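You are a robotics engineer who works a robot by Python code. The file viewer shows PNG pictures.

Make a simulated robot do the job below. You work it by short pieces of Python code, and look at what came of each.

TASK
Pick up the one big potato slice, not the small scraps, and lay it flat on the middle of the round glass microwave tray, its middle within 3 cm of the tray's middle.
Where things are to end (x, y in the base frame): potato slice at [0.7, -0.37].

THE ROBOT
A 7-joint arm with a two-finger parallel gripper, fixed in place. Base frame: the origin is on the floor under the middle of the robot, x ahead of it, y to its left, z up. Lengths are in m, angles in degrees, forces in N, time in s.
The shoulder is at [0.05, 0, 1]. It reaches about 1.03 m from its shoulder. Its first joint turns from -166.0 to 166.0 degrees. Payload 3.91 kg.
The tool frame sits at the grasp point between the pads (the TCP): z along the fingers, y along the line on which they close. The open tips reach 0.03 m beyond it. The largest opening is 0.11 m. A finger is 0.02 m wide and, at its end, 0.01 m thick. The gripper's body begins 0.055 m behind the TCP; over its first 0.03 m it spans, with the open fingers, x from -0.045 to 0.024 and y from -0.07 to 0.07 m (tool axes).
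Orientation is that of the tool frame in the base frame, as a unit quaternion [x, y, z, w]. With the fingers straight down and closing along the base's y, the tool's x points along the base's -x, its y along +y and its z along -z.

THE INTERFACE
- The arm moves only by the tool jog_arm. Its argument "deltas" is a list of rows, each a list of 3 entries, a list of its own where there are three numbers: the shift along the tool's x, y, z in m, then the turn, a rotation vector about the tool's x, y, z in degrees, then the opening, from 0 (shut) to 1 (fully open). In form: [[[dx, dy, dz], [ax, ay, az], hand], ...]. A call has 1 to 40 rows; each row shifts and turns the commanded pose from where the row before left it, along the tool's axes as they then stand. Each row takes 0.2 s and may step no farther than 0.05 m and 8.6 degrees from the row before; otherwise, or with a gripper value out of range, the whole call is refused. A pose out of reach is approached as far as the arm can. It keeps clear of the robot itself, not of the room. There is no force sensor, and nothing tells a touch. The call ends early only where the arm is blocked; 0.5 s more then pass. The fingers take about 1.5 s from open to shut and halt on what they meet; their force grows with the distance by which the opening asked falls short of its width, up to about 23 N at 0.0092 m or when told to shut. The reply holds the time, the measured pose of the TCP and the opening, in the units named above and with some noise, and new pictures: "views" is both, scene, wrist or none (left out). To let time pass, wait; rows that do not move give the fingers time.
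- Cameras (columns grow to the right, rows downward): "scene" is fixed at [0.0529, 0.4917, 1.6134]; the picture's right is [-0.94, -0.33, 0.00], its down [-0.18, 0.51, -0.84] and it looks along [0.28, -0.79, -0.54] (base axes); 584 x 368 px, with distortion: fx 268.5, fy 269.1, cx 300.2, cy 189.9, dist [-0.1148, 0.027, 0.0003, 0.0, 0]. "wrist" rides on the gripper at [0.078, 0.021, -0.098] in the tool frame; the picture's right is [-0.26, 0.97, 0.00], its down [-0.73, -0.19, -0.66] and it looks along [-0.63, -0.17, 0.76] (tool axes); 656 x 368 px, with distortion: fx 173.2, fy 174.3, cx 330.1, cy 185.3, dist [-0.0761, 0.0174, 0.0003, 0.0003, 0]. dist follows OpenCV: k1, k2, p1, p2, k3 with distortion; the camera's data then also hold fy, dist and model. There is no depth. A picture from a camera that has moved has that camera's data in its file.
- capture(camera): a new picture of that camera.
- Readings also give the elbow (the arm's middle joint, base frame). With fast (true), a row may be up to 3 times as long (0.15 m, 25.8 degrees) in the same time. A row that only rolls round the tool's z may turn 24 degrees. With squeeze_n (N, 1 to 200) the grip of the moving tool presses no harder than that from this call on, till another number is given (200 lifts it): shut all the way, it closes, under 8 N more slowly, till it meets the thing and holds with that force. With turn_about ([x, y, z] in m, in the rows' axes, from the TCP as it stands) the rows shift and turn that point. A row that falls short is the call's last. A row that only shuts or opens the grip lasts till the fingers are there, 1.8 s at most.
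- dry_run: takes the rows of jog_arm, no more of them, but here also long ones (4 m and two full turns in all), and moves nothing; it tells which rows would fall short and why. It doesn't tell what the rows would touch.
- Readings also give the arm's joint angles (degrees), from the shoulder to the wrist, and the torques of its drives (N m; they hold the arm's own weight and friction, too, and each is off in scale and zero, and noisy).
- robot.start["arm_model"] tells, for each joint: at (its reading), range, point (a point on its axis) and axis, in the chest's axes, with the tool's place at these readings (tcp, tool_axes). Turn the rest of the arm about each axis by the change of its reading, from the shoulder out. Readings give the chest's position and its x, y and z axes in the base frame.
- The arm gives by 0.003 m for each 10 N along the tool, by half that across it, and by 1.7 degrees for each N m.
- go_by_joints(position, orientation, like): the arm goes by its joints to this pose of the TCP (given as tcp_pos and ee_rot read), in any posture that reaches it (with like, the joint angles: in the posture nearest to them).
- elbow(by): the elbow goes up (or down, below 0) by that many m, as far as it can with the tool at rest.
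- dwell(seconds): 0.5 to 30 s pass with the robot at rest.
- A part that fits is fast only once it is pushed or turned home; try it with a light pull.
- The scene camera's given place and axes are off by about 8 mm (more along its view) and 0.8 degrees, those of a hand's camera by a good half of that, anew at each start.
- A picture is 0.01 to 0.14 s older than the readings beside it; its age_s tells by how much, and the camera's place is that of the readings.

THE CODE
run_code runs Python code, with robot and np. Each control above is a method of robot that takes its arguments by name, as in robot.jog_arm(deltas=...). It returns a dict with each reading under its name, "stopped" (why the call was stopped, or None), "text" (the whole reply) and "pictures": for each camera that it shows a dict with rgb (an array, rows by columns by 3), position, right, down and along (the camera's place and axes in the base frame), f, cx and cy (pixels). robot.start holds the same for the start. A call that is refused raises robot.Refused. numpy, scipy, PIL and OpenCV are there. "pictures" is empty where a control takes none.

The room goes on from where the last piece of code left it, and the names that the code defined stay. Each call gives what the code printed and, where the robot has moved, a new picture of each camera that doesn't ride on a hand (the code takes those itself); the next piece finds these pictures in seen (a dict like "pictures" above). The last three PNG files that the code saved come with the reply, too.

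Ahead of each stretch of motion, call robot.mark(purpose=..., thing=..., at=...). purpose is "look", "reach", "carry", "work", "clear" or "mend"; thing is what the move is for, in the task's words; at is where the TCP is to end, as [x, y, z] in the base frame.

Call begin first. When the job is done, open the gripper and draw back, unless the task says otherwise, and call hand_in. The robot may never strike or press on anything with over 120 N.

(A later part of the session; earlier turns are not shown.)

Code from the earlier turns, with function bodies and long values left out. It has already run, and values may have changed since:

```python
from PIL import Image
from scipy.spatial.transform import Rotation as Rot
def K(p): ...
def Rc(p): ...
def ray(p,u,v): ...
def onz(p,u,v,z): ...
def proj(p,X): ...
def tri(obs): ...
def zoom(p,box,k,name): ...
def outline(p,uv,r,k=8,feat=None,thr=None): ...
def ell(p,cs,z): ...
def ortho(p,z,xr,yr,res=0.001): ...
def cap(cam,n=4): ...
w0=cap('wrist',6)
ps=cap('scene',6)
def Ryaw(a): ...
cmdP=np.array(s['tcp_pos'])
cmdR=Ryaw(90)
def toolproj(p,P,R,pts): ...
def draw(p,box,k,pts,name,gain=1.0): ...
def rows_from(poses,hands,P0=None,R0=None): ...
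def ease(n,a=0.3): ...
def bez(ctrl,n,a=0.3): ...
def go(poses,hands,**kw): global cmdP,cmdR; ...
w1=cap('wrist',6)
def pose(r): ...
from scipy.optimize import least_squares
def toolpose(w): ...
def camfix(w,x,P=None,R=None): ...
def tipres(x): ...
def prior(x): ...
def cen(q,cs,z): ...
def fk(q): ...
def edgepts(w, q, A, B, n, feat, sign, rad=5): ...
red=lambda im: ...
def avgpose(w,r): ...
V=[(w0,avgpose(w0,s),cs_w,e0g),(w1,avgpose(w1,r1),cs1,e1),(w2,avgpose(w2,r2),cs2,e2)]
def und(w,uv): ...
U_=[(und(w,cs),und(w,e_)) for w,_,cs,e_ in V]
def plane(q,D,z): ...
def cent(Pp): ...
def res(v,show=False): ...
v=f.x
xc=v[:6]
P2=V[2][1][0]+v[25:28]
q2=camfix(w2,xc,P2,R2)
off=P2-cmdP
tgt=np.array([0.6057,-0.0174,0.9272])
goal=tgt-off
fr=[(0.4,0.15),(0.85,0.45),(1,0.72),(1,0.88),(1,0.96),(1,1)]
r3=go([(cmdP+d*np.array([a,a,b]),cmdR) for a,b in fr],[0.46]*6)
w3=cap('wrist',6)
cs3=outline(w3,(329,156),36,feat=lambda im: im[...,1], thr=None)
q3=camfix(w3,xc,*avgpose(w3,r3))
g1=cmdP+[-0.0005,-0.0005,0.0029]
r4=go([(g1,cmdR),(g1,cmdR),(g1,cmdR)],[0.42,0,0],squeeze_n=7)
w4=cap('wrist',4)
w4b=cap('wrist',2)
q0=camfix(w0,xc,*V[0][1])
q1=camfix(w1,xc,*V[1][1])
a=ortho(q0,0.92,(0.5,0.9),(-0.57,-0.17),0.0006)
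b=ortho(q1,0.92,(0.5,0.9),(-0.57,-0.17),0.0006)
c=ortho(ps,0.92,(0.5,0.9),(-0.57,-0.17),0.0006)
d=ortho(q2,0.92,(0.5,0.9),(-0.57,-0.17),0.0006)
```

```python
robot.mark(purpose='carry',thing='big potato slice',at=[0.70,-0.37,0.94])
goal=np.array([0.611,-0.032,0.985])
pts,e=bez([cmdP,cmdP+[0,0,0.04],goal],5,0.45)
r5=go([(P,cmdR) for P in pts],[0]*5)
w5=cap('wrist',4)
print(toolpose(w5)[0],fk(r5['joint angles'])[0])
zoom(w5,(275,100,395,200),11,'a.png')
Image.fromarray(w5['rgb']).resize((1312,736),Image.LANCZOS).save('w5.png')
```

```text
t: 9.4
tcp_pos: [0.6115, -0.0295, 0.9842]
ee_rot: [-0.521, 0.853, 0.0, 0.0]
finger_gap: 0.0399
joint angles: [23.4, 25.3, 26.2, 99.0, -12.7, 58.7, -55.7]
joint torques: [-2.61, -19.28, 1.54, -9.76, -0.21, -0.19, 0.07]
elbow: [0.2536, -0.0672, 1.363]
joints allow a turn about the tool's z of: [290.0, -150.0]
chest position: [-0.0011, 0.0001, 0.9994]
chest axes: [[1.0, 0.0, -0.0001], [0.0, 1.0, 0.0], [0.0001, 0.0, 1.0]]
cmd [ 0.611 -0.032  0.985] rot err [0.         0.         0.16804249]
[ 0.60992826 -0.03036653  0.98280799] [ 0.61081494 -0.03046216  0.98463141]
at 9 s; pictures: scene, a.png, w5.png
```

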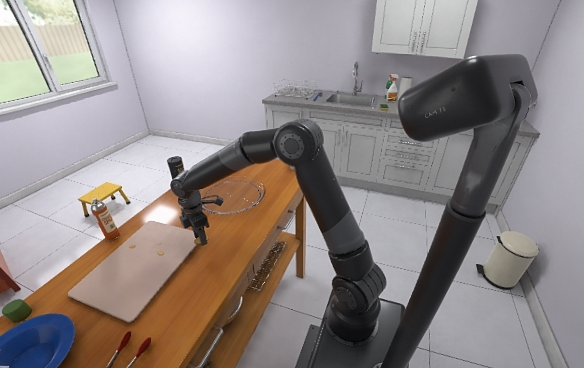

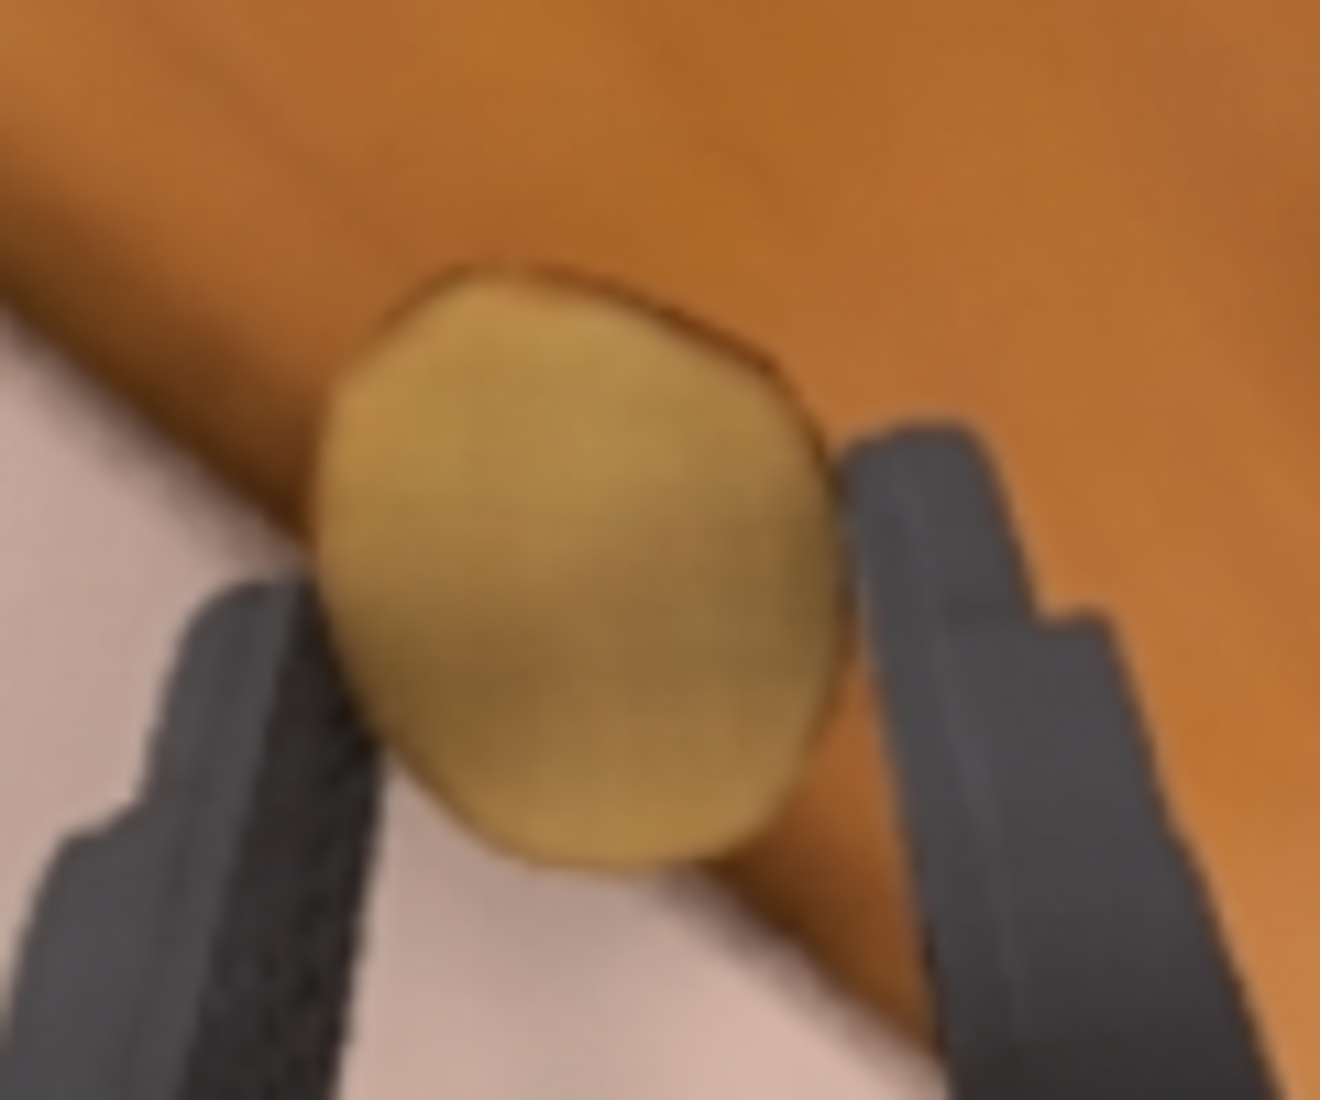

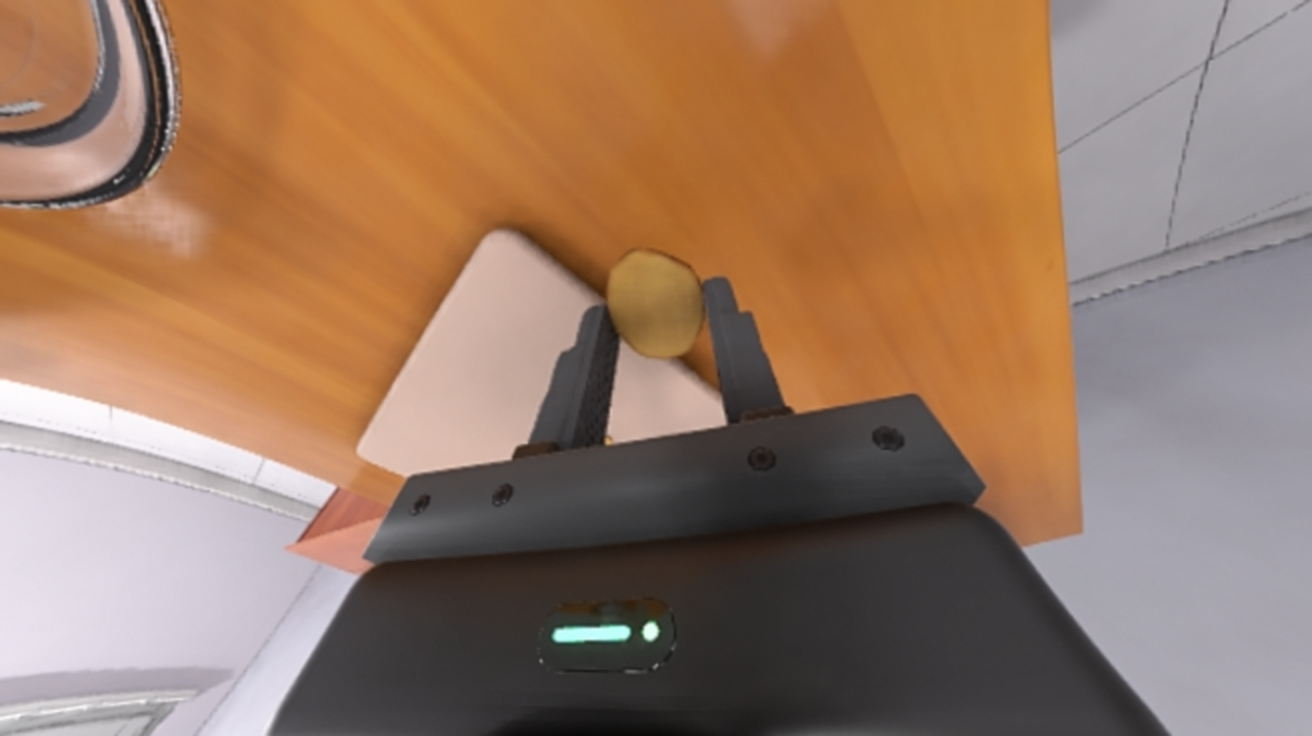

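```python
goal=np.array([0.70,-0.37,0.975])
robot.mark(purpose='carry',thing='big potato slice',at=goal.tolist())
pts,e=bez([cmdP,[0.625,-0.085,1.025],[0.695,-0.35,1.04],goal],13,0.35)
print(pts.round(3))
r6=go([(P,cmdR) for P in pts],[0]*13)
w6=cap('wrist',6)
print(toolpose(w6)[0],fk(r6['joint angles'])[0])
Image.fromarray(w6['rgb']).resize((1640,920),Image.LANCZOS).save('w6.png')
q6=camfix(w6,xc,*avgpose(w6,r6))
Image.fromarray(ortho(q6,0.92,(0.5,0.9),(-0.57,-0.17),0.0004)).save('a.png')
```

```text
[[ 0.612 -0.037  0.989]
 [ 0.617 -0.054  0.996]
 [ 0.624 -0.08   1.004]
 [ 0.633 -0.114  1.011]
 [ 0.642 -0.15   1.016]
 [ 0.652 -0.187  1.019]
 [ 0.661 -0.223  1.019]
 [ 0.671 -0.26   1.018]
 [ 0.681 -0.296  1.014]
 [ 0.689 -0.329  1.006]
 [ 0.696 -0.355  0.994]
 [ 0.699 -0.367  0.981]
 [ 0.7   -0.37   0.975]]
t: 12.5
tcp_pos: [0.6993, -0.3686, 0.9786]
ee_rot: [-0.523, 0.853, 0.001, 0.0]
finger_gap: 0.0399
joint angles: [38.6, 51.7, 20.6, 53.0, -16.4, 77.8, -84.9]
joint torques: [-1.94, -29.92, 2.13, -9.79, -0.2, -0.32, 0.04]
elbow: [0.3343, -0.2103, 1.2338]
joints allow a turn about the tool's z of: [280.0, -100.0]
chest position: [-0.0011, 0.0001, 0.9994]
chest axes: [[1.0, 0.0, -0.0001], [0.0, 1.0, 0.0], [0.0001, 0.0, 1.0]]
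cmd [ 0.7   -0.37   0.975] rot err [-0.09764979 -0.05983987 -0.02743253]
[ 0.69883858 -0.36838794  0.97800067] [ 0.69976232 -0.36783255  0.97803479]
at 12 s; pictures: scene, w6.png, a.png
```

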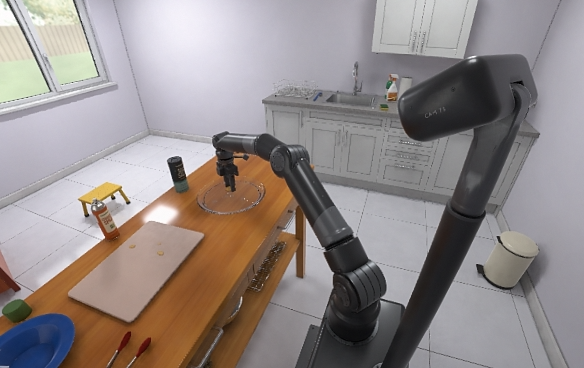

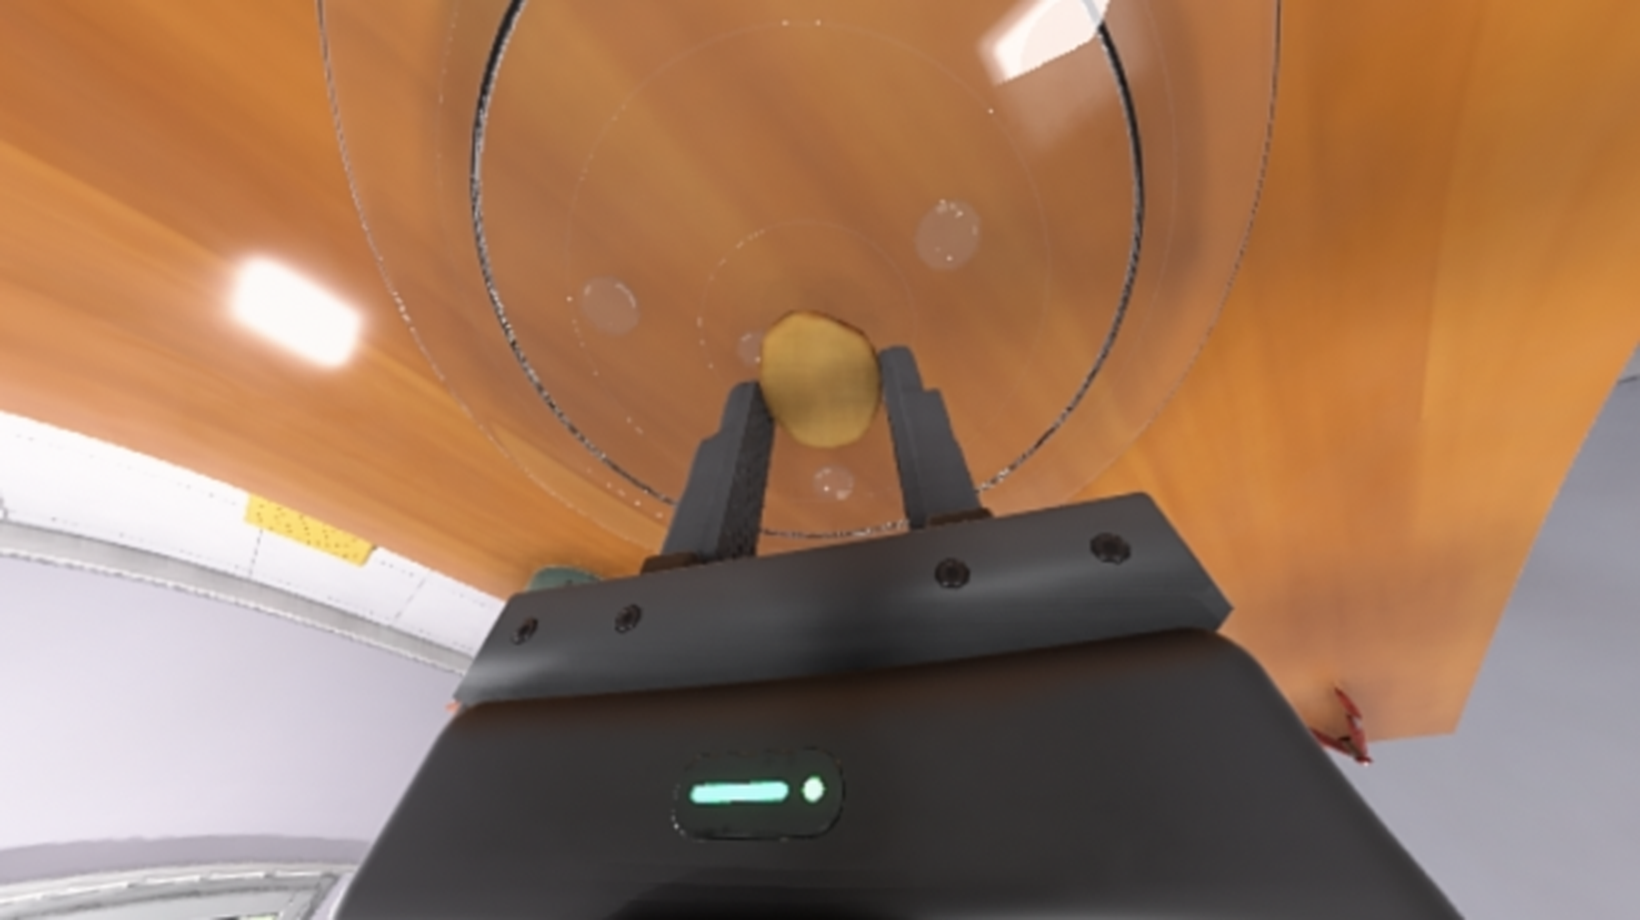

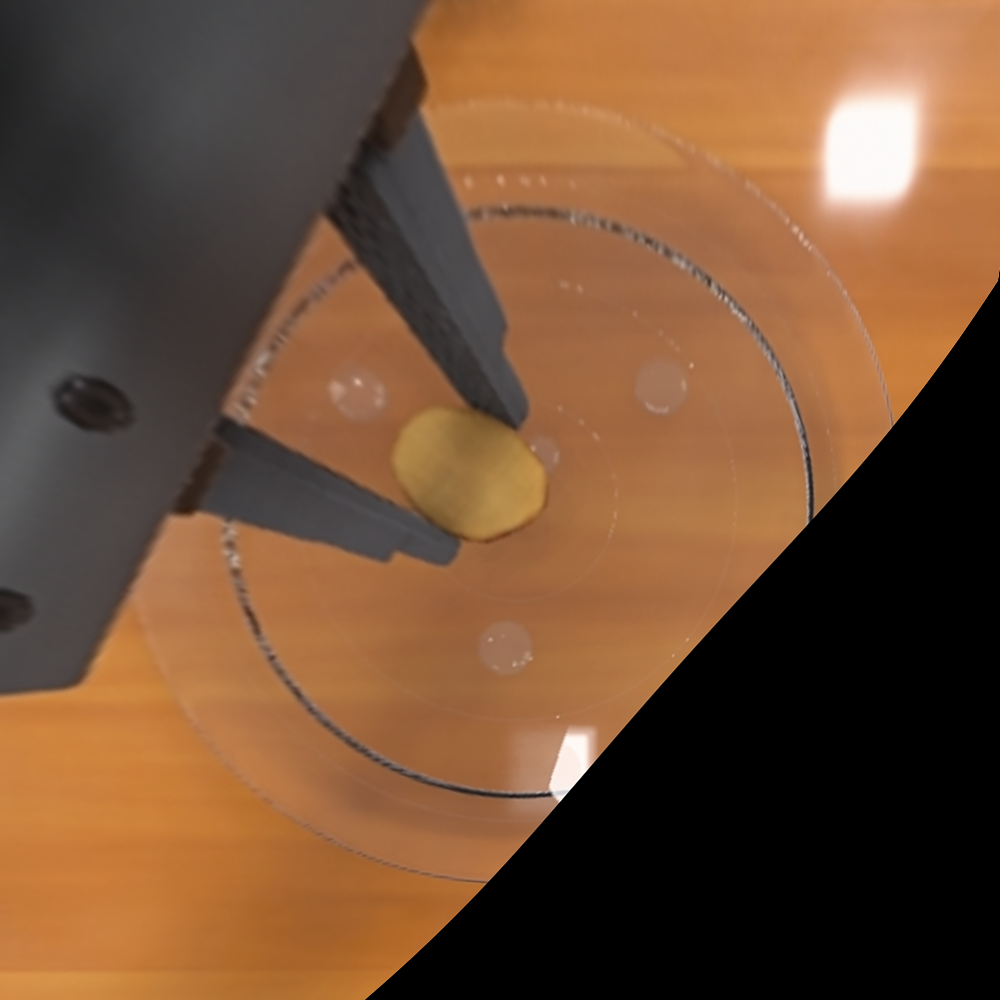

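```python
V=V[:3]+[(w3,avgpose(w3,r3),cs3,np.zeros((0,2)))]
U_=U_[:3]+[(und(w3,cs3),np.zeros((0,3)))]
def res(v,show=False):
    x=v[:6]; zs,zt,sx,sy,sr,ex,ek=v[6:13]; out=[tipres(x)/0.5,prior(x),[(zs-zt-0.004)/0.001],[ek/0.004],[(zt-0.9)/0.0004]]
    for i,((w,(P,R),cs,e_),(Ds,De)) in enumerate(zip(V,U_)):
        d=v[13+6*i:19+6*i]; q=camfix(w,x,P+d[:3],R@Rot.from_rotvec(d[3:]).as_matrix())
        out+= [d[:3]/0.0006,d[3:]/np.radians(0.08)]
        c,r=cent(plane(q,Ds,zs)); sg=[0.0015,0.0004,0.0003,0.0003][i]
        out+=[(c-[sx,sy])/sg,[(r-sr)/[0.0006,0.00015,0.0001,0.0001][i]]]
        if len(De):
            E=plane(q,De,zt); out.append((E[:,0]-ex-ek*E[:,1])/0.002)
        if show: print(i,c,r,d[:3])
    return np.concatenate(out)
f=least_squares(res,np.r_[v,np.zeros(6)][:37],x_scale=1e-3); v2=f.x; res(v2,True); print(v2[:3],np.degrees(v2[3:6]),v2[6:13],2*f.cost)
xc=v2[:6]
def vq(i):
    w,(P,R),_,_=V[i]; d=v2[13+6*i:19+6*i]; return camfix(w,xc,P+d[:3],R@Rot.from_rotvec(d[3:]).as_matrix())
q0,q1,q2=vq(0),vq(1),vq(2); q6=camfix(w6,xc,*avgpose(w6,r6)); q5=camfix(w5,xc,*avgpose(w5,r5))
def circ(P):
    A=np.c_[2*P[:,:2],np.ones(len(P))]; c=np.linalg.lstsq(A,(P[:,:2]**2).sum(1),rcond=None)[0]; r=np.sqrt(c[2]+c[0]**2+c[1]**2); return c[:2].round(4),round(r,4),round(np.std(np.linalg.norm(P[:,:2]-c[:2],axis=1)),4)
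rim6=np.array([(321,10),(333,100),(358,200),(400,303),(465,410),(540,488),(1279,10),(1275,110),(1256,210),(1222,310),(1160,415)])/2.5-.5
rim1=np.array([(10,650),(300,742),(600,798),(800,800),(1000,745),(1130,605),(1200,400),(1208,200),(1175,10)])/8-.5
rim0=np.array([(113,530),(150,400),(250,295),(400,195),(600,118),(800,92),(1000,113)])/12-.5+[325,170]
for z in (0.915,0.92,0.925,0.93,0.935):
    print(z,[circ(plane(q,und(q,pp),z)) for q,pp in((q6,rim6),(q1,rim1),(q0,rim0))])
print('spot w0/w6',tri([(q0,325+680/12-.5,170+355/12-.5),(q6,948/2.5-.5,235/2.5-.5)]))
for z in (0.905,0.91,0.915):
    pass
ims=[]
for z in (0.904,0.910,0.916):
    ims.append(np.hstack([ortho(q,z,(0.71,0.80),(-0.35,-0.26),0.00025) for q in (q6,q1,q5)]))
im=np.vstack(ims).astype(float); im=np.clip((im-im.mean((0,1)))*1.6+140,0,255).astype(np.uint8)
for k in range(0,im.shape[0],40): im[k,::4]=0
for k in range(0,im.shape[1],40): im[::4,k]=0
Image.fromarray(im).save('a.png')
zoom(w6,(210,50,440,230),6,'b.png')
```

```text
0 [ 0.60541742 -0.0183126 ] 0.02106007448794128 [ 4.50120382e-04 -7.22562854e-05  1.16283399e-04]
1 [ 0.60431634 -0.01863121] 0.02155656630143678 [-2.23785041e-04 -2.69978868e-04  4.13542283e-05]
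2 [ 0.60427615 -0.0187307 ] 0.021595696505568685 [-2.69723098e-04 -8.18959824e-05  1.93132214e-04]
3 [ 0.60430113 -0.01885754] 0.02157066110927071 [4.33877154e-05 4.24131120e-04 2.13021804e-04]
[-0.00350434 -0.00058599  0.00213049] [ 0.1786724  -0.22567658 -0.23647645] [ 0.90420282  0.89974943  0.60431198 -0.01875151  0.02157252  0.43301117
  0.00323901] 34.44799078875688
0.915 [(array([ 0.7058, -0.3692]), np.float64(0.1627), np.float64(0.0006)), (array([ 0.7048, -0.3718]), np.float64(0.1594), np.float64(0.0005)), (array([ 0.7069, -0.3723]), np.float64(0.1615), np.float64(0.0008))]
0.92 [(array([ 0.704 , -0.3709]), np.float64(0.1575), np.float64(0.0005)), (array([ 0.7012, -0.3654]), np.float64(0.1558), np.float64(0.0005)), (array([ 0.7003, -0.3729]), np.float64(0.1593), np.float64(0.0008))]
0.925 [(array([ 0.7022, -0.3727]), np.float64(0.1524), np.float64(0.0005)), (array([ 0.6975, -0.3589]), np.float64(0.1522), np.float64(0.0005)), (array([ 0.6937, -0.3736]), np.float64(0.1571), np.float64(0.0007))]
0.93 [(array([ 0.7003, -0.3745]), np.float64(0.1473), np.float64(0.0005)), (array([ 0.6939, -0.3525]), np.float64(0.1486), np.float64(0.0004)), (array([ 0.6872, -0.3743]), np.float64(0.1549), np.float64(0.0007))]
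0.935 [(array([ 0.6985, -0.3762]), np.float64(0.1422), np.float64(0.0005)), (array([ 0.6903, -0.346 ]), np.float64(0.145), np.float64(0.0004)), (array([ 0.6806, -0.375 ]), np.float64(0.1528), np.float64(0.0007))]
spot w0/w6 (array([ 0.6399307 , -0.3674202 ,  0.90527722]), [np.float64(4.163465972509198e-05), np.float64(4.163465972508364e-05)])
at 12 s; pictures: a.png, b.png
```

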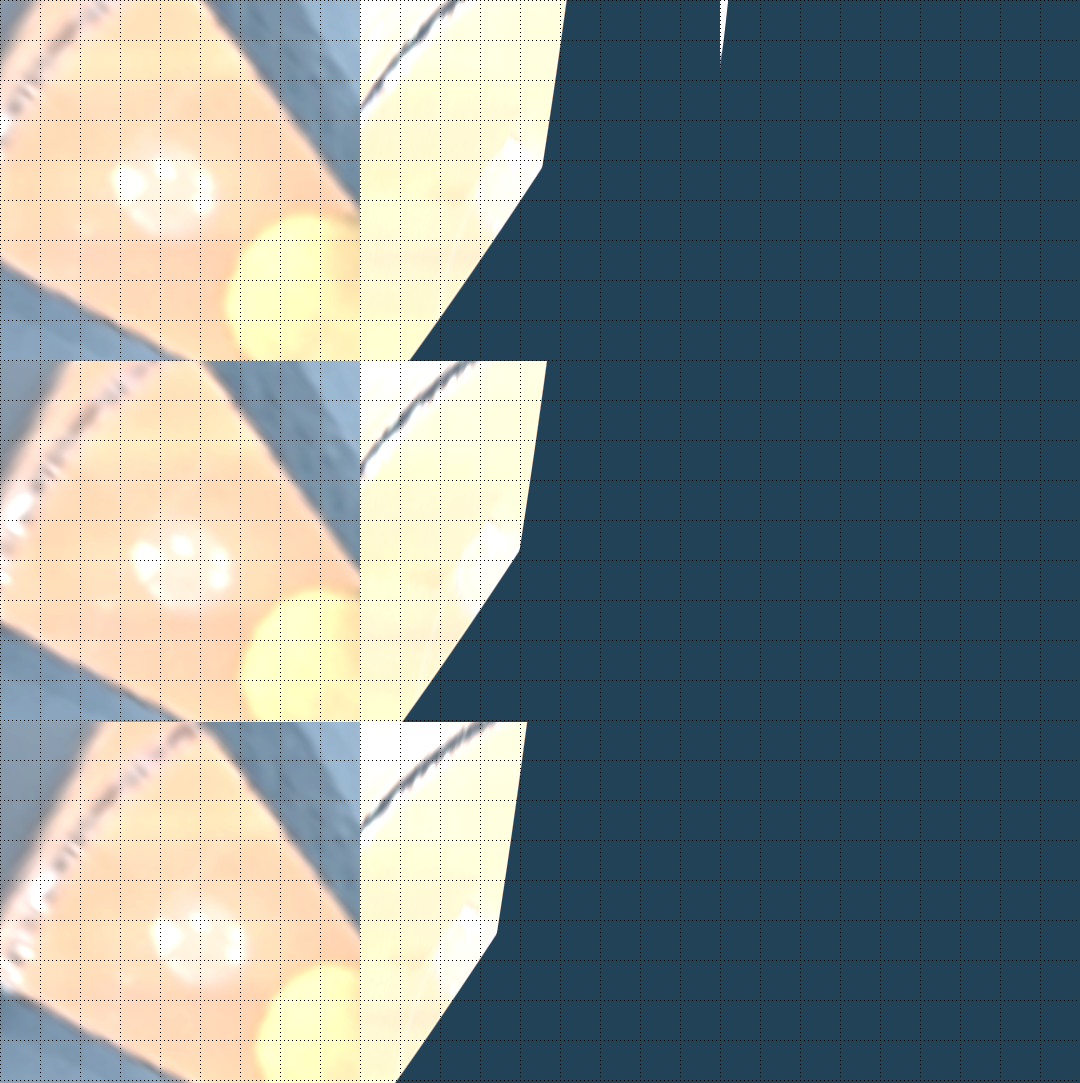

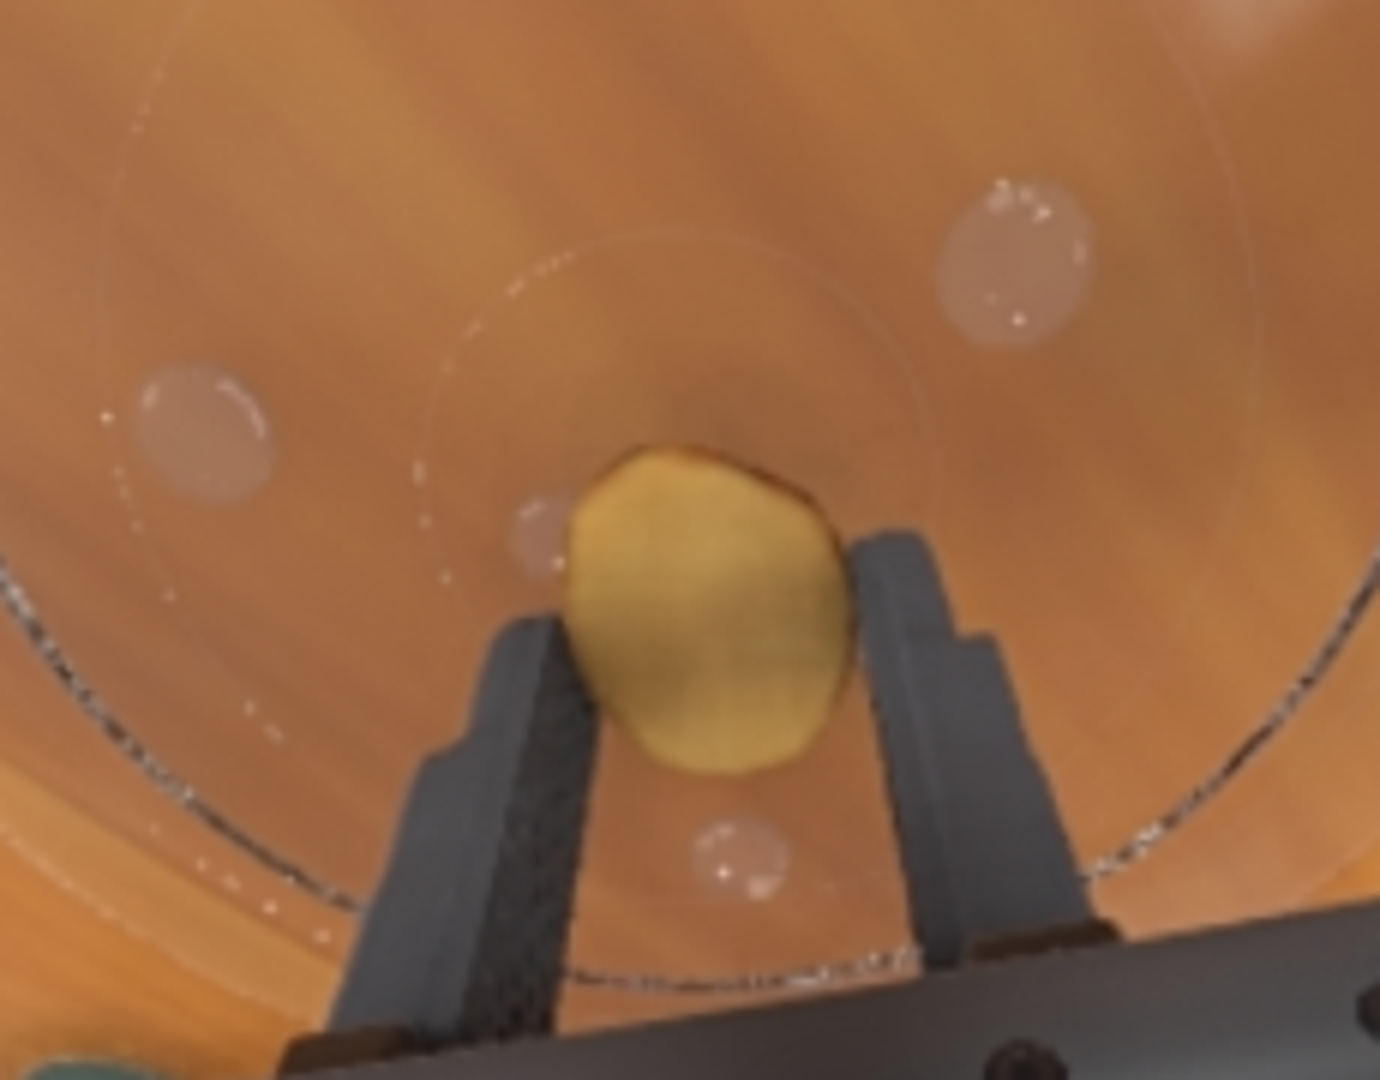

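```python
fine1=np.array([(445,577),(425,520),(419,470),(446,365),(476,327),(514,290),(560,259),(680,232),(770,245),(860,300),(915,370),(938,470)])/6-.5+[210,50]
fine2=np.r_[np.array([(160,76),(140,118),(106,417),(125,490),(138,526),(170,597),(249,707),(275,734),(1195,60),(1245,200),(1259,330)])/6-.5+[210,50],np.array([(785,22),(818,22),(991,111)])/2.5-.5]
ring=np.r_[np.array([(517,5),(485,100),(476,200),(490,285),(1103,35),(1130,110),(1139,200),(1127,290)])/2.5-.5,np.array([(70,675),(180,790),(340,905),(700,988),(880,965),(1140,840),(1300,690)])/6-.5+[210,50]]
spots=np.array([(205,432),(1015,265),(741,859)])/6-.5+[210,50]
for z in (0.9,0.904,0.908,0.912):
    print(z,[circ(plane(q6,und(q6,pp),z)) for pp in (fine1,fine2,ring,spots)])
print(circ(plane(q6,und(q6,rim6),0.917)))
ring1=np.array([(10,412),(200,480),(400,537),(600,567),(720,562),(815,530)])/8-.5
c6=circ(plane(q6,und(q6,ring),0.904))
for z in (0.9,0.904,0.908,0.912):
    c6=circ(plane(q6,und(q6,ring),z)); print(z,(np.linalg.norm(plane(q1,und(q1,ring1),z)[:,:2]-c6[0],axis=1)-c6[1]).round(4))
    c6=circ(plane(q6,und(q6,fine2),z)); f1=np.array([(915,100),(922,200),(905,320),(870,410)])/8-.5; print('   fine',(np.linalg.norm(plane(q1,und(q1,f1),z)[:,:2]-c6[0],axis=1)-c6[1]).round(4))
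    print('   spot',plane(q6,und(q6,spots[2:]),z)[0,:2].round(4),onz(q1,160/8-.5,70/8-.5,z)[:2].round(4))
cs6=outline(w6,(327,151),36,feat=lambda im: im[...,1]-im[...,2],thr=52)
P6,R6=avgpose(w6,r6)
print(P6,cent(plane(q6,und(q6,cs6),P6[2]-0.026)))
```

```text
0.9 [(array([ 0.707 , -0.3694]), np.float64(0.0463), np.float64(0.0003)), (array([ 0.7067, -0.3694]), np.float64(0.1003), np.float64(0.0004)), (array([ 0.7055, -0.3709]), np.float64(0.1321), np.float64(0.0006)), (array([ 0.7181, -0.3682]), np.float64(0.0784), np.float64(0.0))]
0.904 [(array([ 0.7057, -0.3706]), np.float64(0.0452), np.float64(0.0003)), (array([ 0.7053, -0.3707]), np.float64(0.098), np.float64(0.0004)), (array([ 0.7042, -0.3722]), np.float64(0.1291), np.float64(0.0006)), (array([ 0.7165, -0.3695]), np.float64(0.0766), np.float64(0.0))]
0.908 [(array([ 0.7043, -0.3719]), np.float64(0.0441), np.float64(0.0003)), (array([ 0.704 , -0.3719]), np.float64(0.0956), np.float64(0.0003)), (array([ 0.7029, -0.3734]), np.float64(0.126), np.float64(0.0006)), (array([ 0.7149, -0.3708]), np.float64(0.0748), np.float64(0.0))]
0.912 [(array([ 0.7029, -0.3732]), np.float64(0.0431), np.float64(0.0003)), (array([ 0.7026, -0.3732]), np.float64(0.0933), np.float64(0.0003)), (array([ 0.7015, -0.3747]), np.float64(0.123), np.float64(0.0006)), (array([ 0.7132, -0.3721]), np.float64(0.073), np.float64(0.0))]
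(array([ 0.7051, -0.3699]), np.float64(0.1606), np.float64(0.0006))
0.9 [-0.0017 -0.0018 -0.0021 -0.0027 -0.0031 -0.0038]
   fine [0.0189 0.0194 0.0199 0.0209]
   spot [ 0.7545 -0.2988] [ 0.7578 -0.3015]
0.904 [0.0005 0.001  0.0014 0.0018 0.002  0.0019]
   fine [0.0254 0.0258 0.0261 0.0268]
   spot [ 0.7521 -0.3017] [ 0.7541 -0.2979]
0.908 [0.003  0.004  0.0052 0.0064 0.0074 0.0078]
   fine [0.0319 0.0322 0.0323 0.0327]
   spot [ 0.7496 -0.3046] [ 0.7505 -0.2942]
0.912 [0.0058 0.0074 0.0093 0.0114 0.0128 0.0138]
   fine [0.0385 0.0387 0.0386 0.0386]
   spot [ 0.7471 -0.3075] [ 0.7469 -0.2906]
[ 0.69930036 -0.36820819  0.97813418] (array([ 0.69246833, -0.38294549]), np.float64(0.013527318979805053))
at 12 s; pictures: none, as the robot has not moved
```

```python
robot.mark(purpose='carry',thing='big potato slice',at=[0.7045,-0.3675,0.935])
goal=np.array([0.705,-0.3693,0.9322]); d=goal-cmdP
fr=[(0.35,0.13),(0.8,0.4),(1,0.66),(1,0.83),(1,0.92),(1,0.97),(1,1)]
r7=go([(cmdP+d*np.array([a,a,b]),cmdR) for a,b in fr],[0]*7)
w7=cap('wrist',6)
print(toolpose(w7)[0],fk(r7['joint angles'])[0])
zoom(w7,(210,50,440,230),6,'b.png')
```

```text
t: 14.0
tcp_pos: [0.7058, -0.3683, 0.9392]
ee_rot: [-0.522, 0.853, 0.0, -0.001]
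finger_gap: 0.0398
joint angles: [38.3, 53.8, 20.0, 54.4, -16.7, 74.2, -84.4]
joint torques: [0.02, -20.14, 0.35, -3.93, -0.34, -0.26, -0.07]
elbow: [0.3409, -0.2127, 1.2172]
joints allow a turn about the tool's z of: [280.0, -100.0]
chest position: [-0.0014, 0.0002, 0.9994]
chest axes: [[1.0, 0.0, 0.0002], [0.0, 1.0, -0.0002], [-0.0002, 0.0002, 1.0]]
cmd [ 0.705  -0.3693  0.9322] rot err [-0.05987112  0.0977008   0.07025393]
[ 0.70326072 -0.3678939   0.93990396] [ 0.70500113 -0.36843868  0.94059911]
at 14 s; pictures: scene, b.png
```

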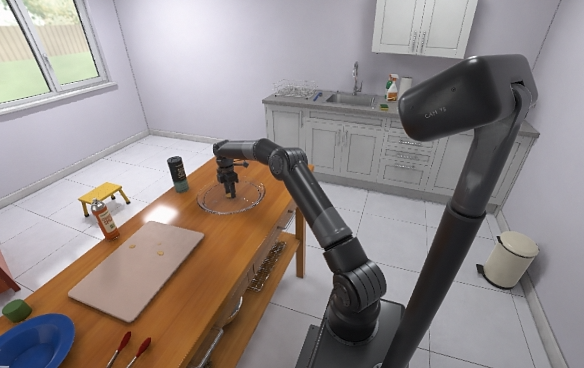

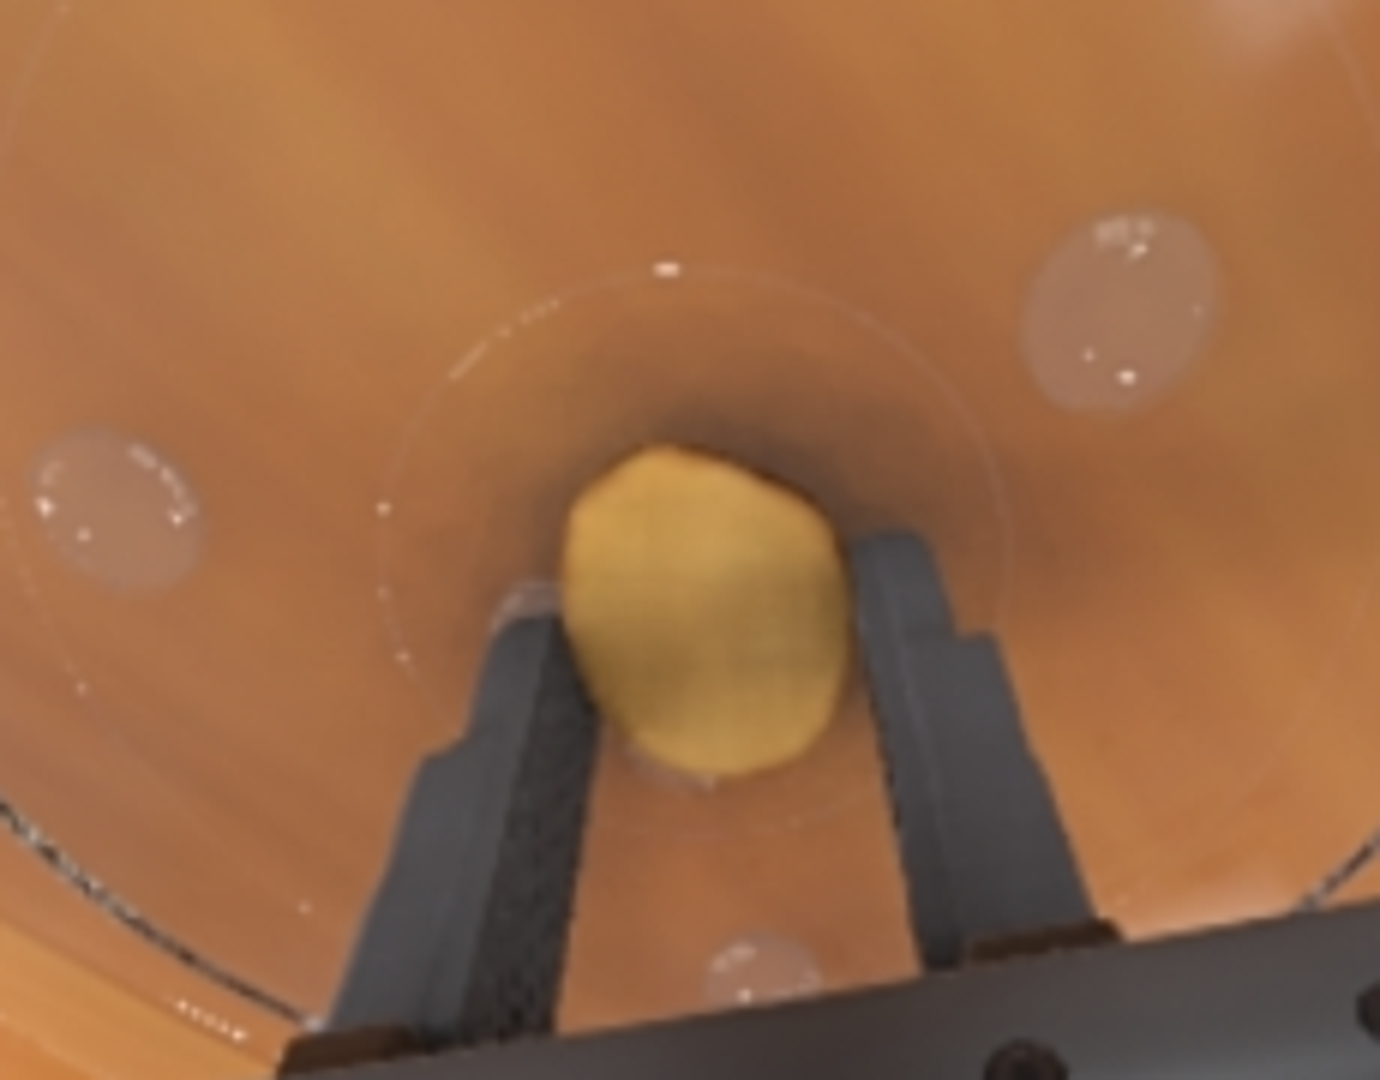

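```python
end=np.array([0.665,-0.365,1.08])
robot.mark(purpose='clear',thing='big potato slice',at=end.tolist())
g1=cmdP+[0,0,0.0058]
pts,e=bez([g1,g1+[0,0,0.09],end],7,0.4)
poses=[(g1,cmdR),(g1,cmdR)]+[(P,cmdR) for P in pts]
hands=[0,0.55]+[0.6,0.7,0.8,0.9,1,1,1]
r8=go(poses,hands)
w8=cap('wrist',6); s8=cap('scene',4)
q8=camfix(w8,xc,*avgpose(w8,r8))
Image.fromarray(w8['rgb']).resize((1312,736),Image.LANCZOS).save('w8.png')
Image.fromarray(ortho(q8,0.914,(0.5,0.9),(-0.57,-0.17),0.0004)).save('a.png')
Image.fromarray(np.hstack([np.array(Image.fromarray(p_['rgb']).crop((0,120,330,368)).resize((825,620),Image.LANCZOS)) for p_ in (ps,s8)])).save('b.png')
```

```text
t: 17.1
tcp_pos: [0.6662, -0.3644, 1.0811]
ee_rot: [-0.522, 0.853, 0.001, -0.002]
finger_gap: 0.1097
joint angles: [40.1, 43.8, 20.8, 52.5, -14.3, 85.8, -86.6]
joint torques: [-1.51, -27.63, 1.38, -9.77, -0.1, -0.25, -0.02]
elbow: [0.3007, -0.1938, 1.2775]
joints allow a turn about the tool's z of: [280.0, -90.0]
chest position: [-0.0012, 0.0001, 0.9994]
chest axes: [[1.0, 0.0, 0.0], [0.0, 1.0, 0.0], [0.0, 0.0, 1.0]]
cmd [ 0.665 -0.365  1.08 ] rot err [-0.21744276  0.13553029  0.07025384]
at 17 s; pictures: scene, w8.png, a.png, b.png
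```

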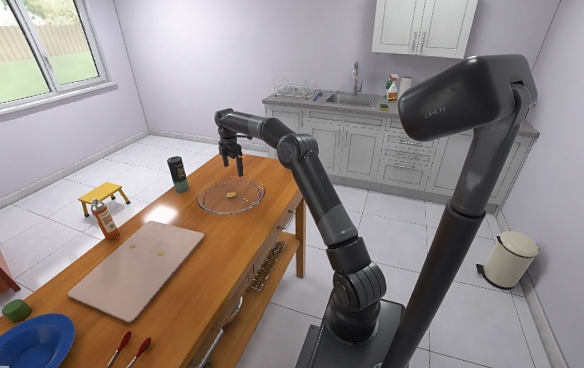

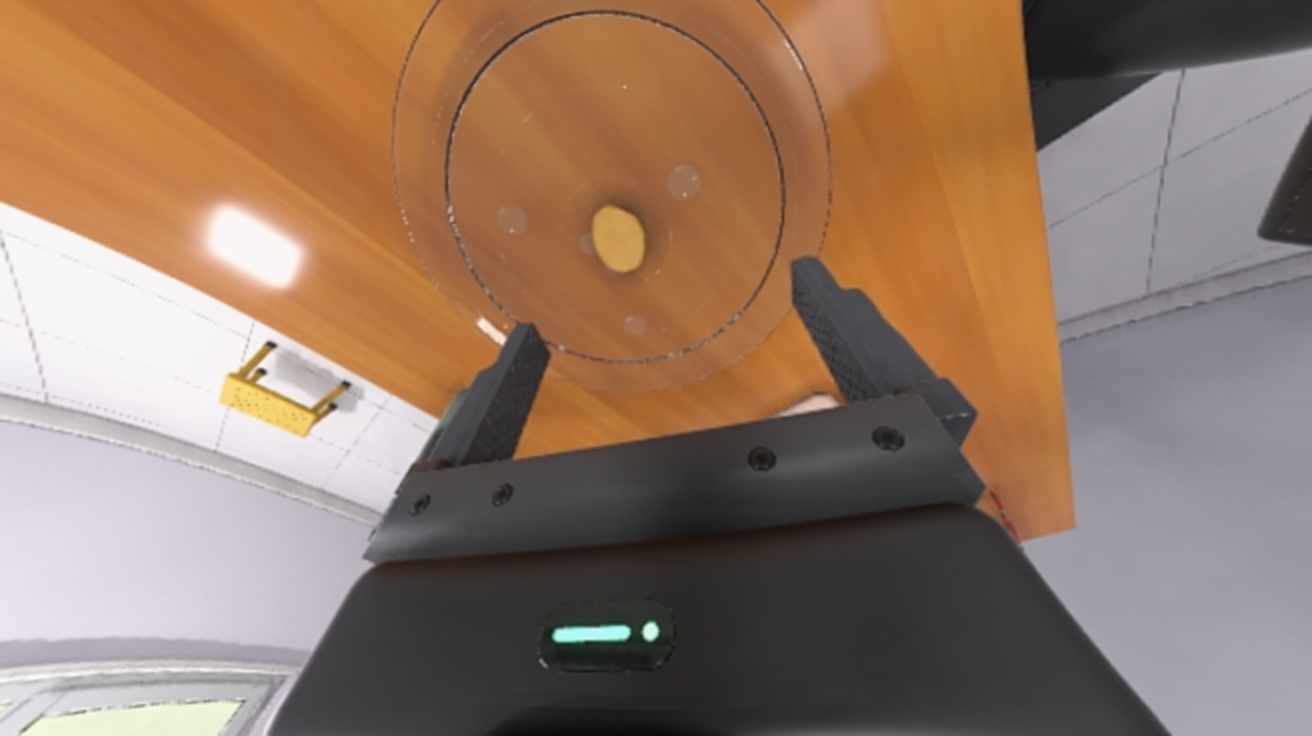

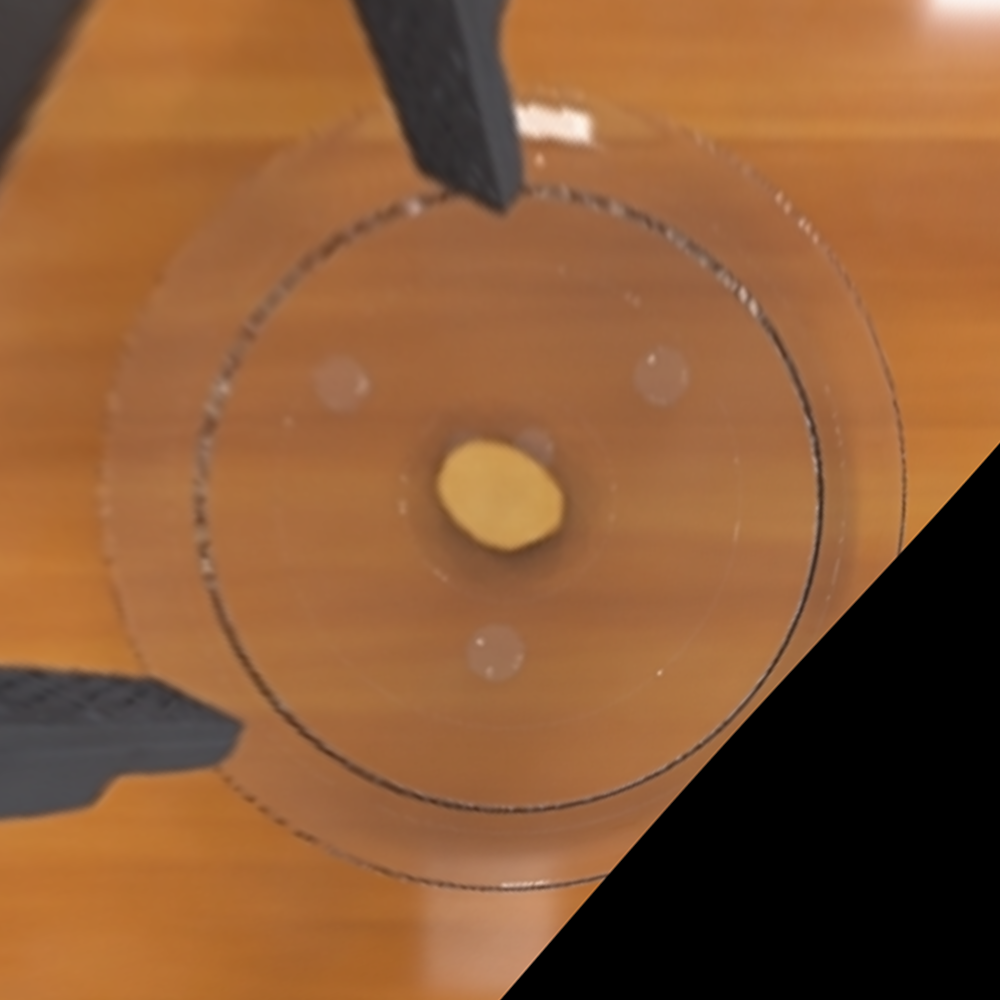

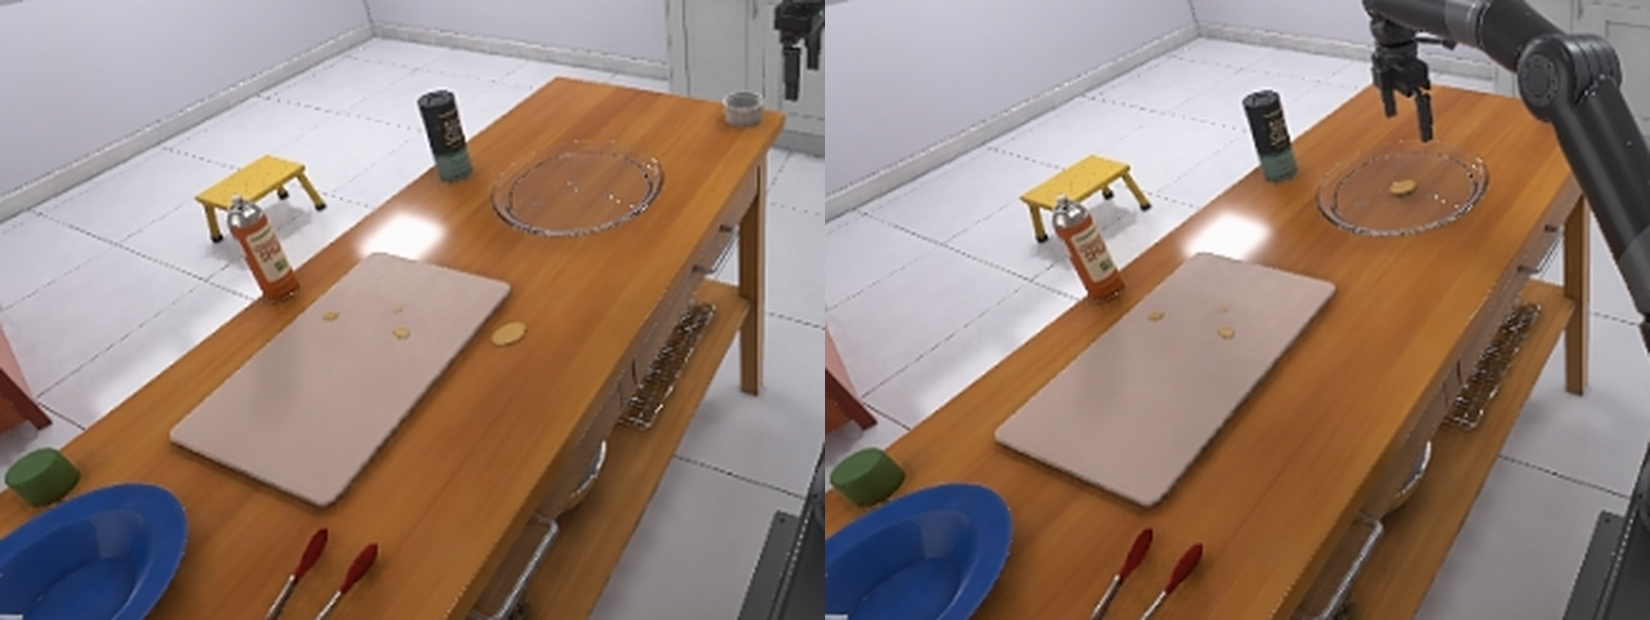

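Request:
hand_in()

```text
Handed in.
```

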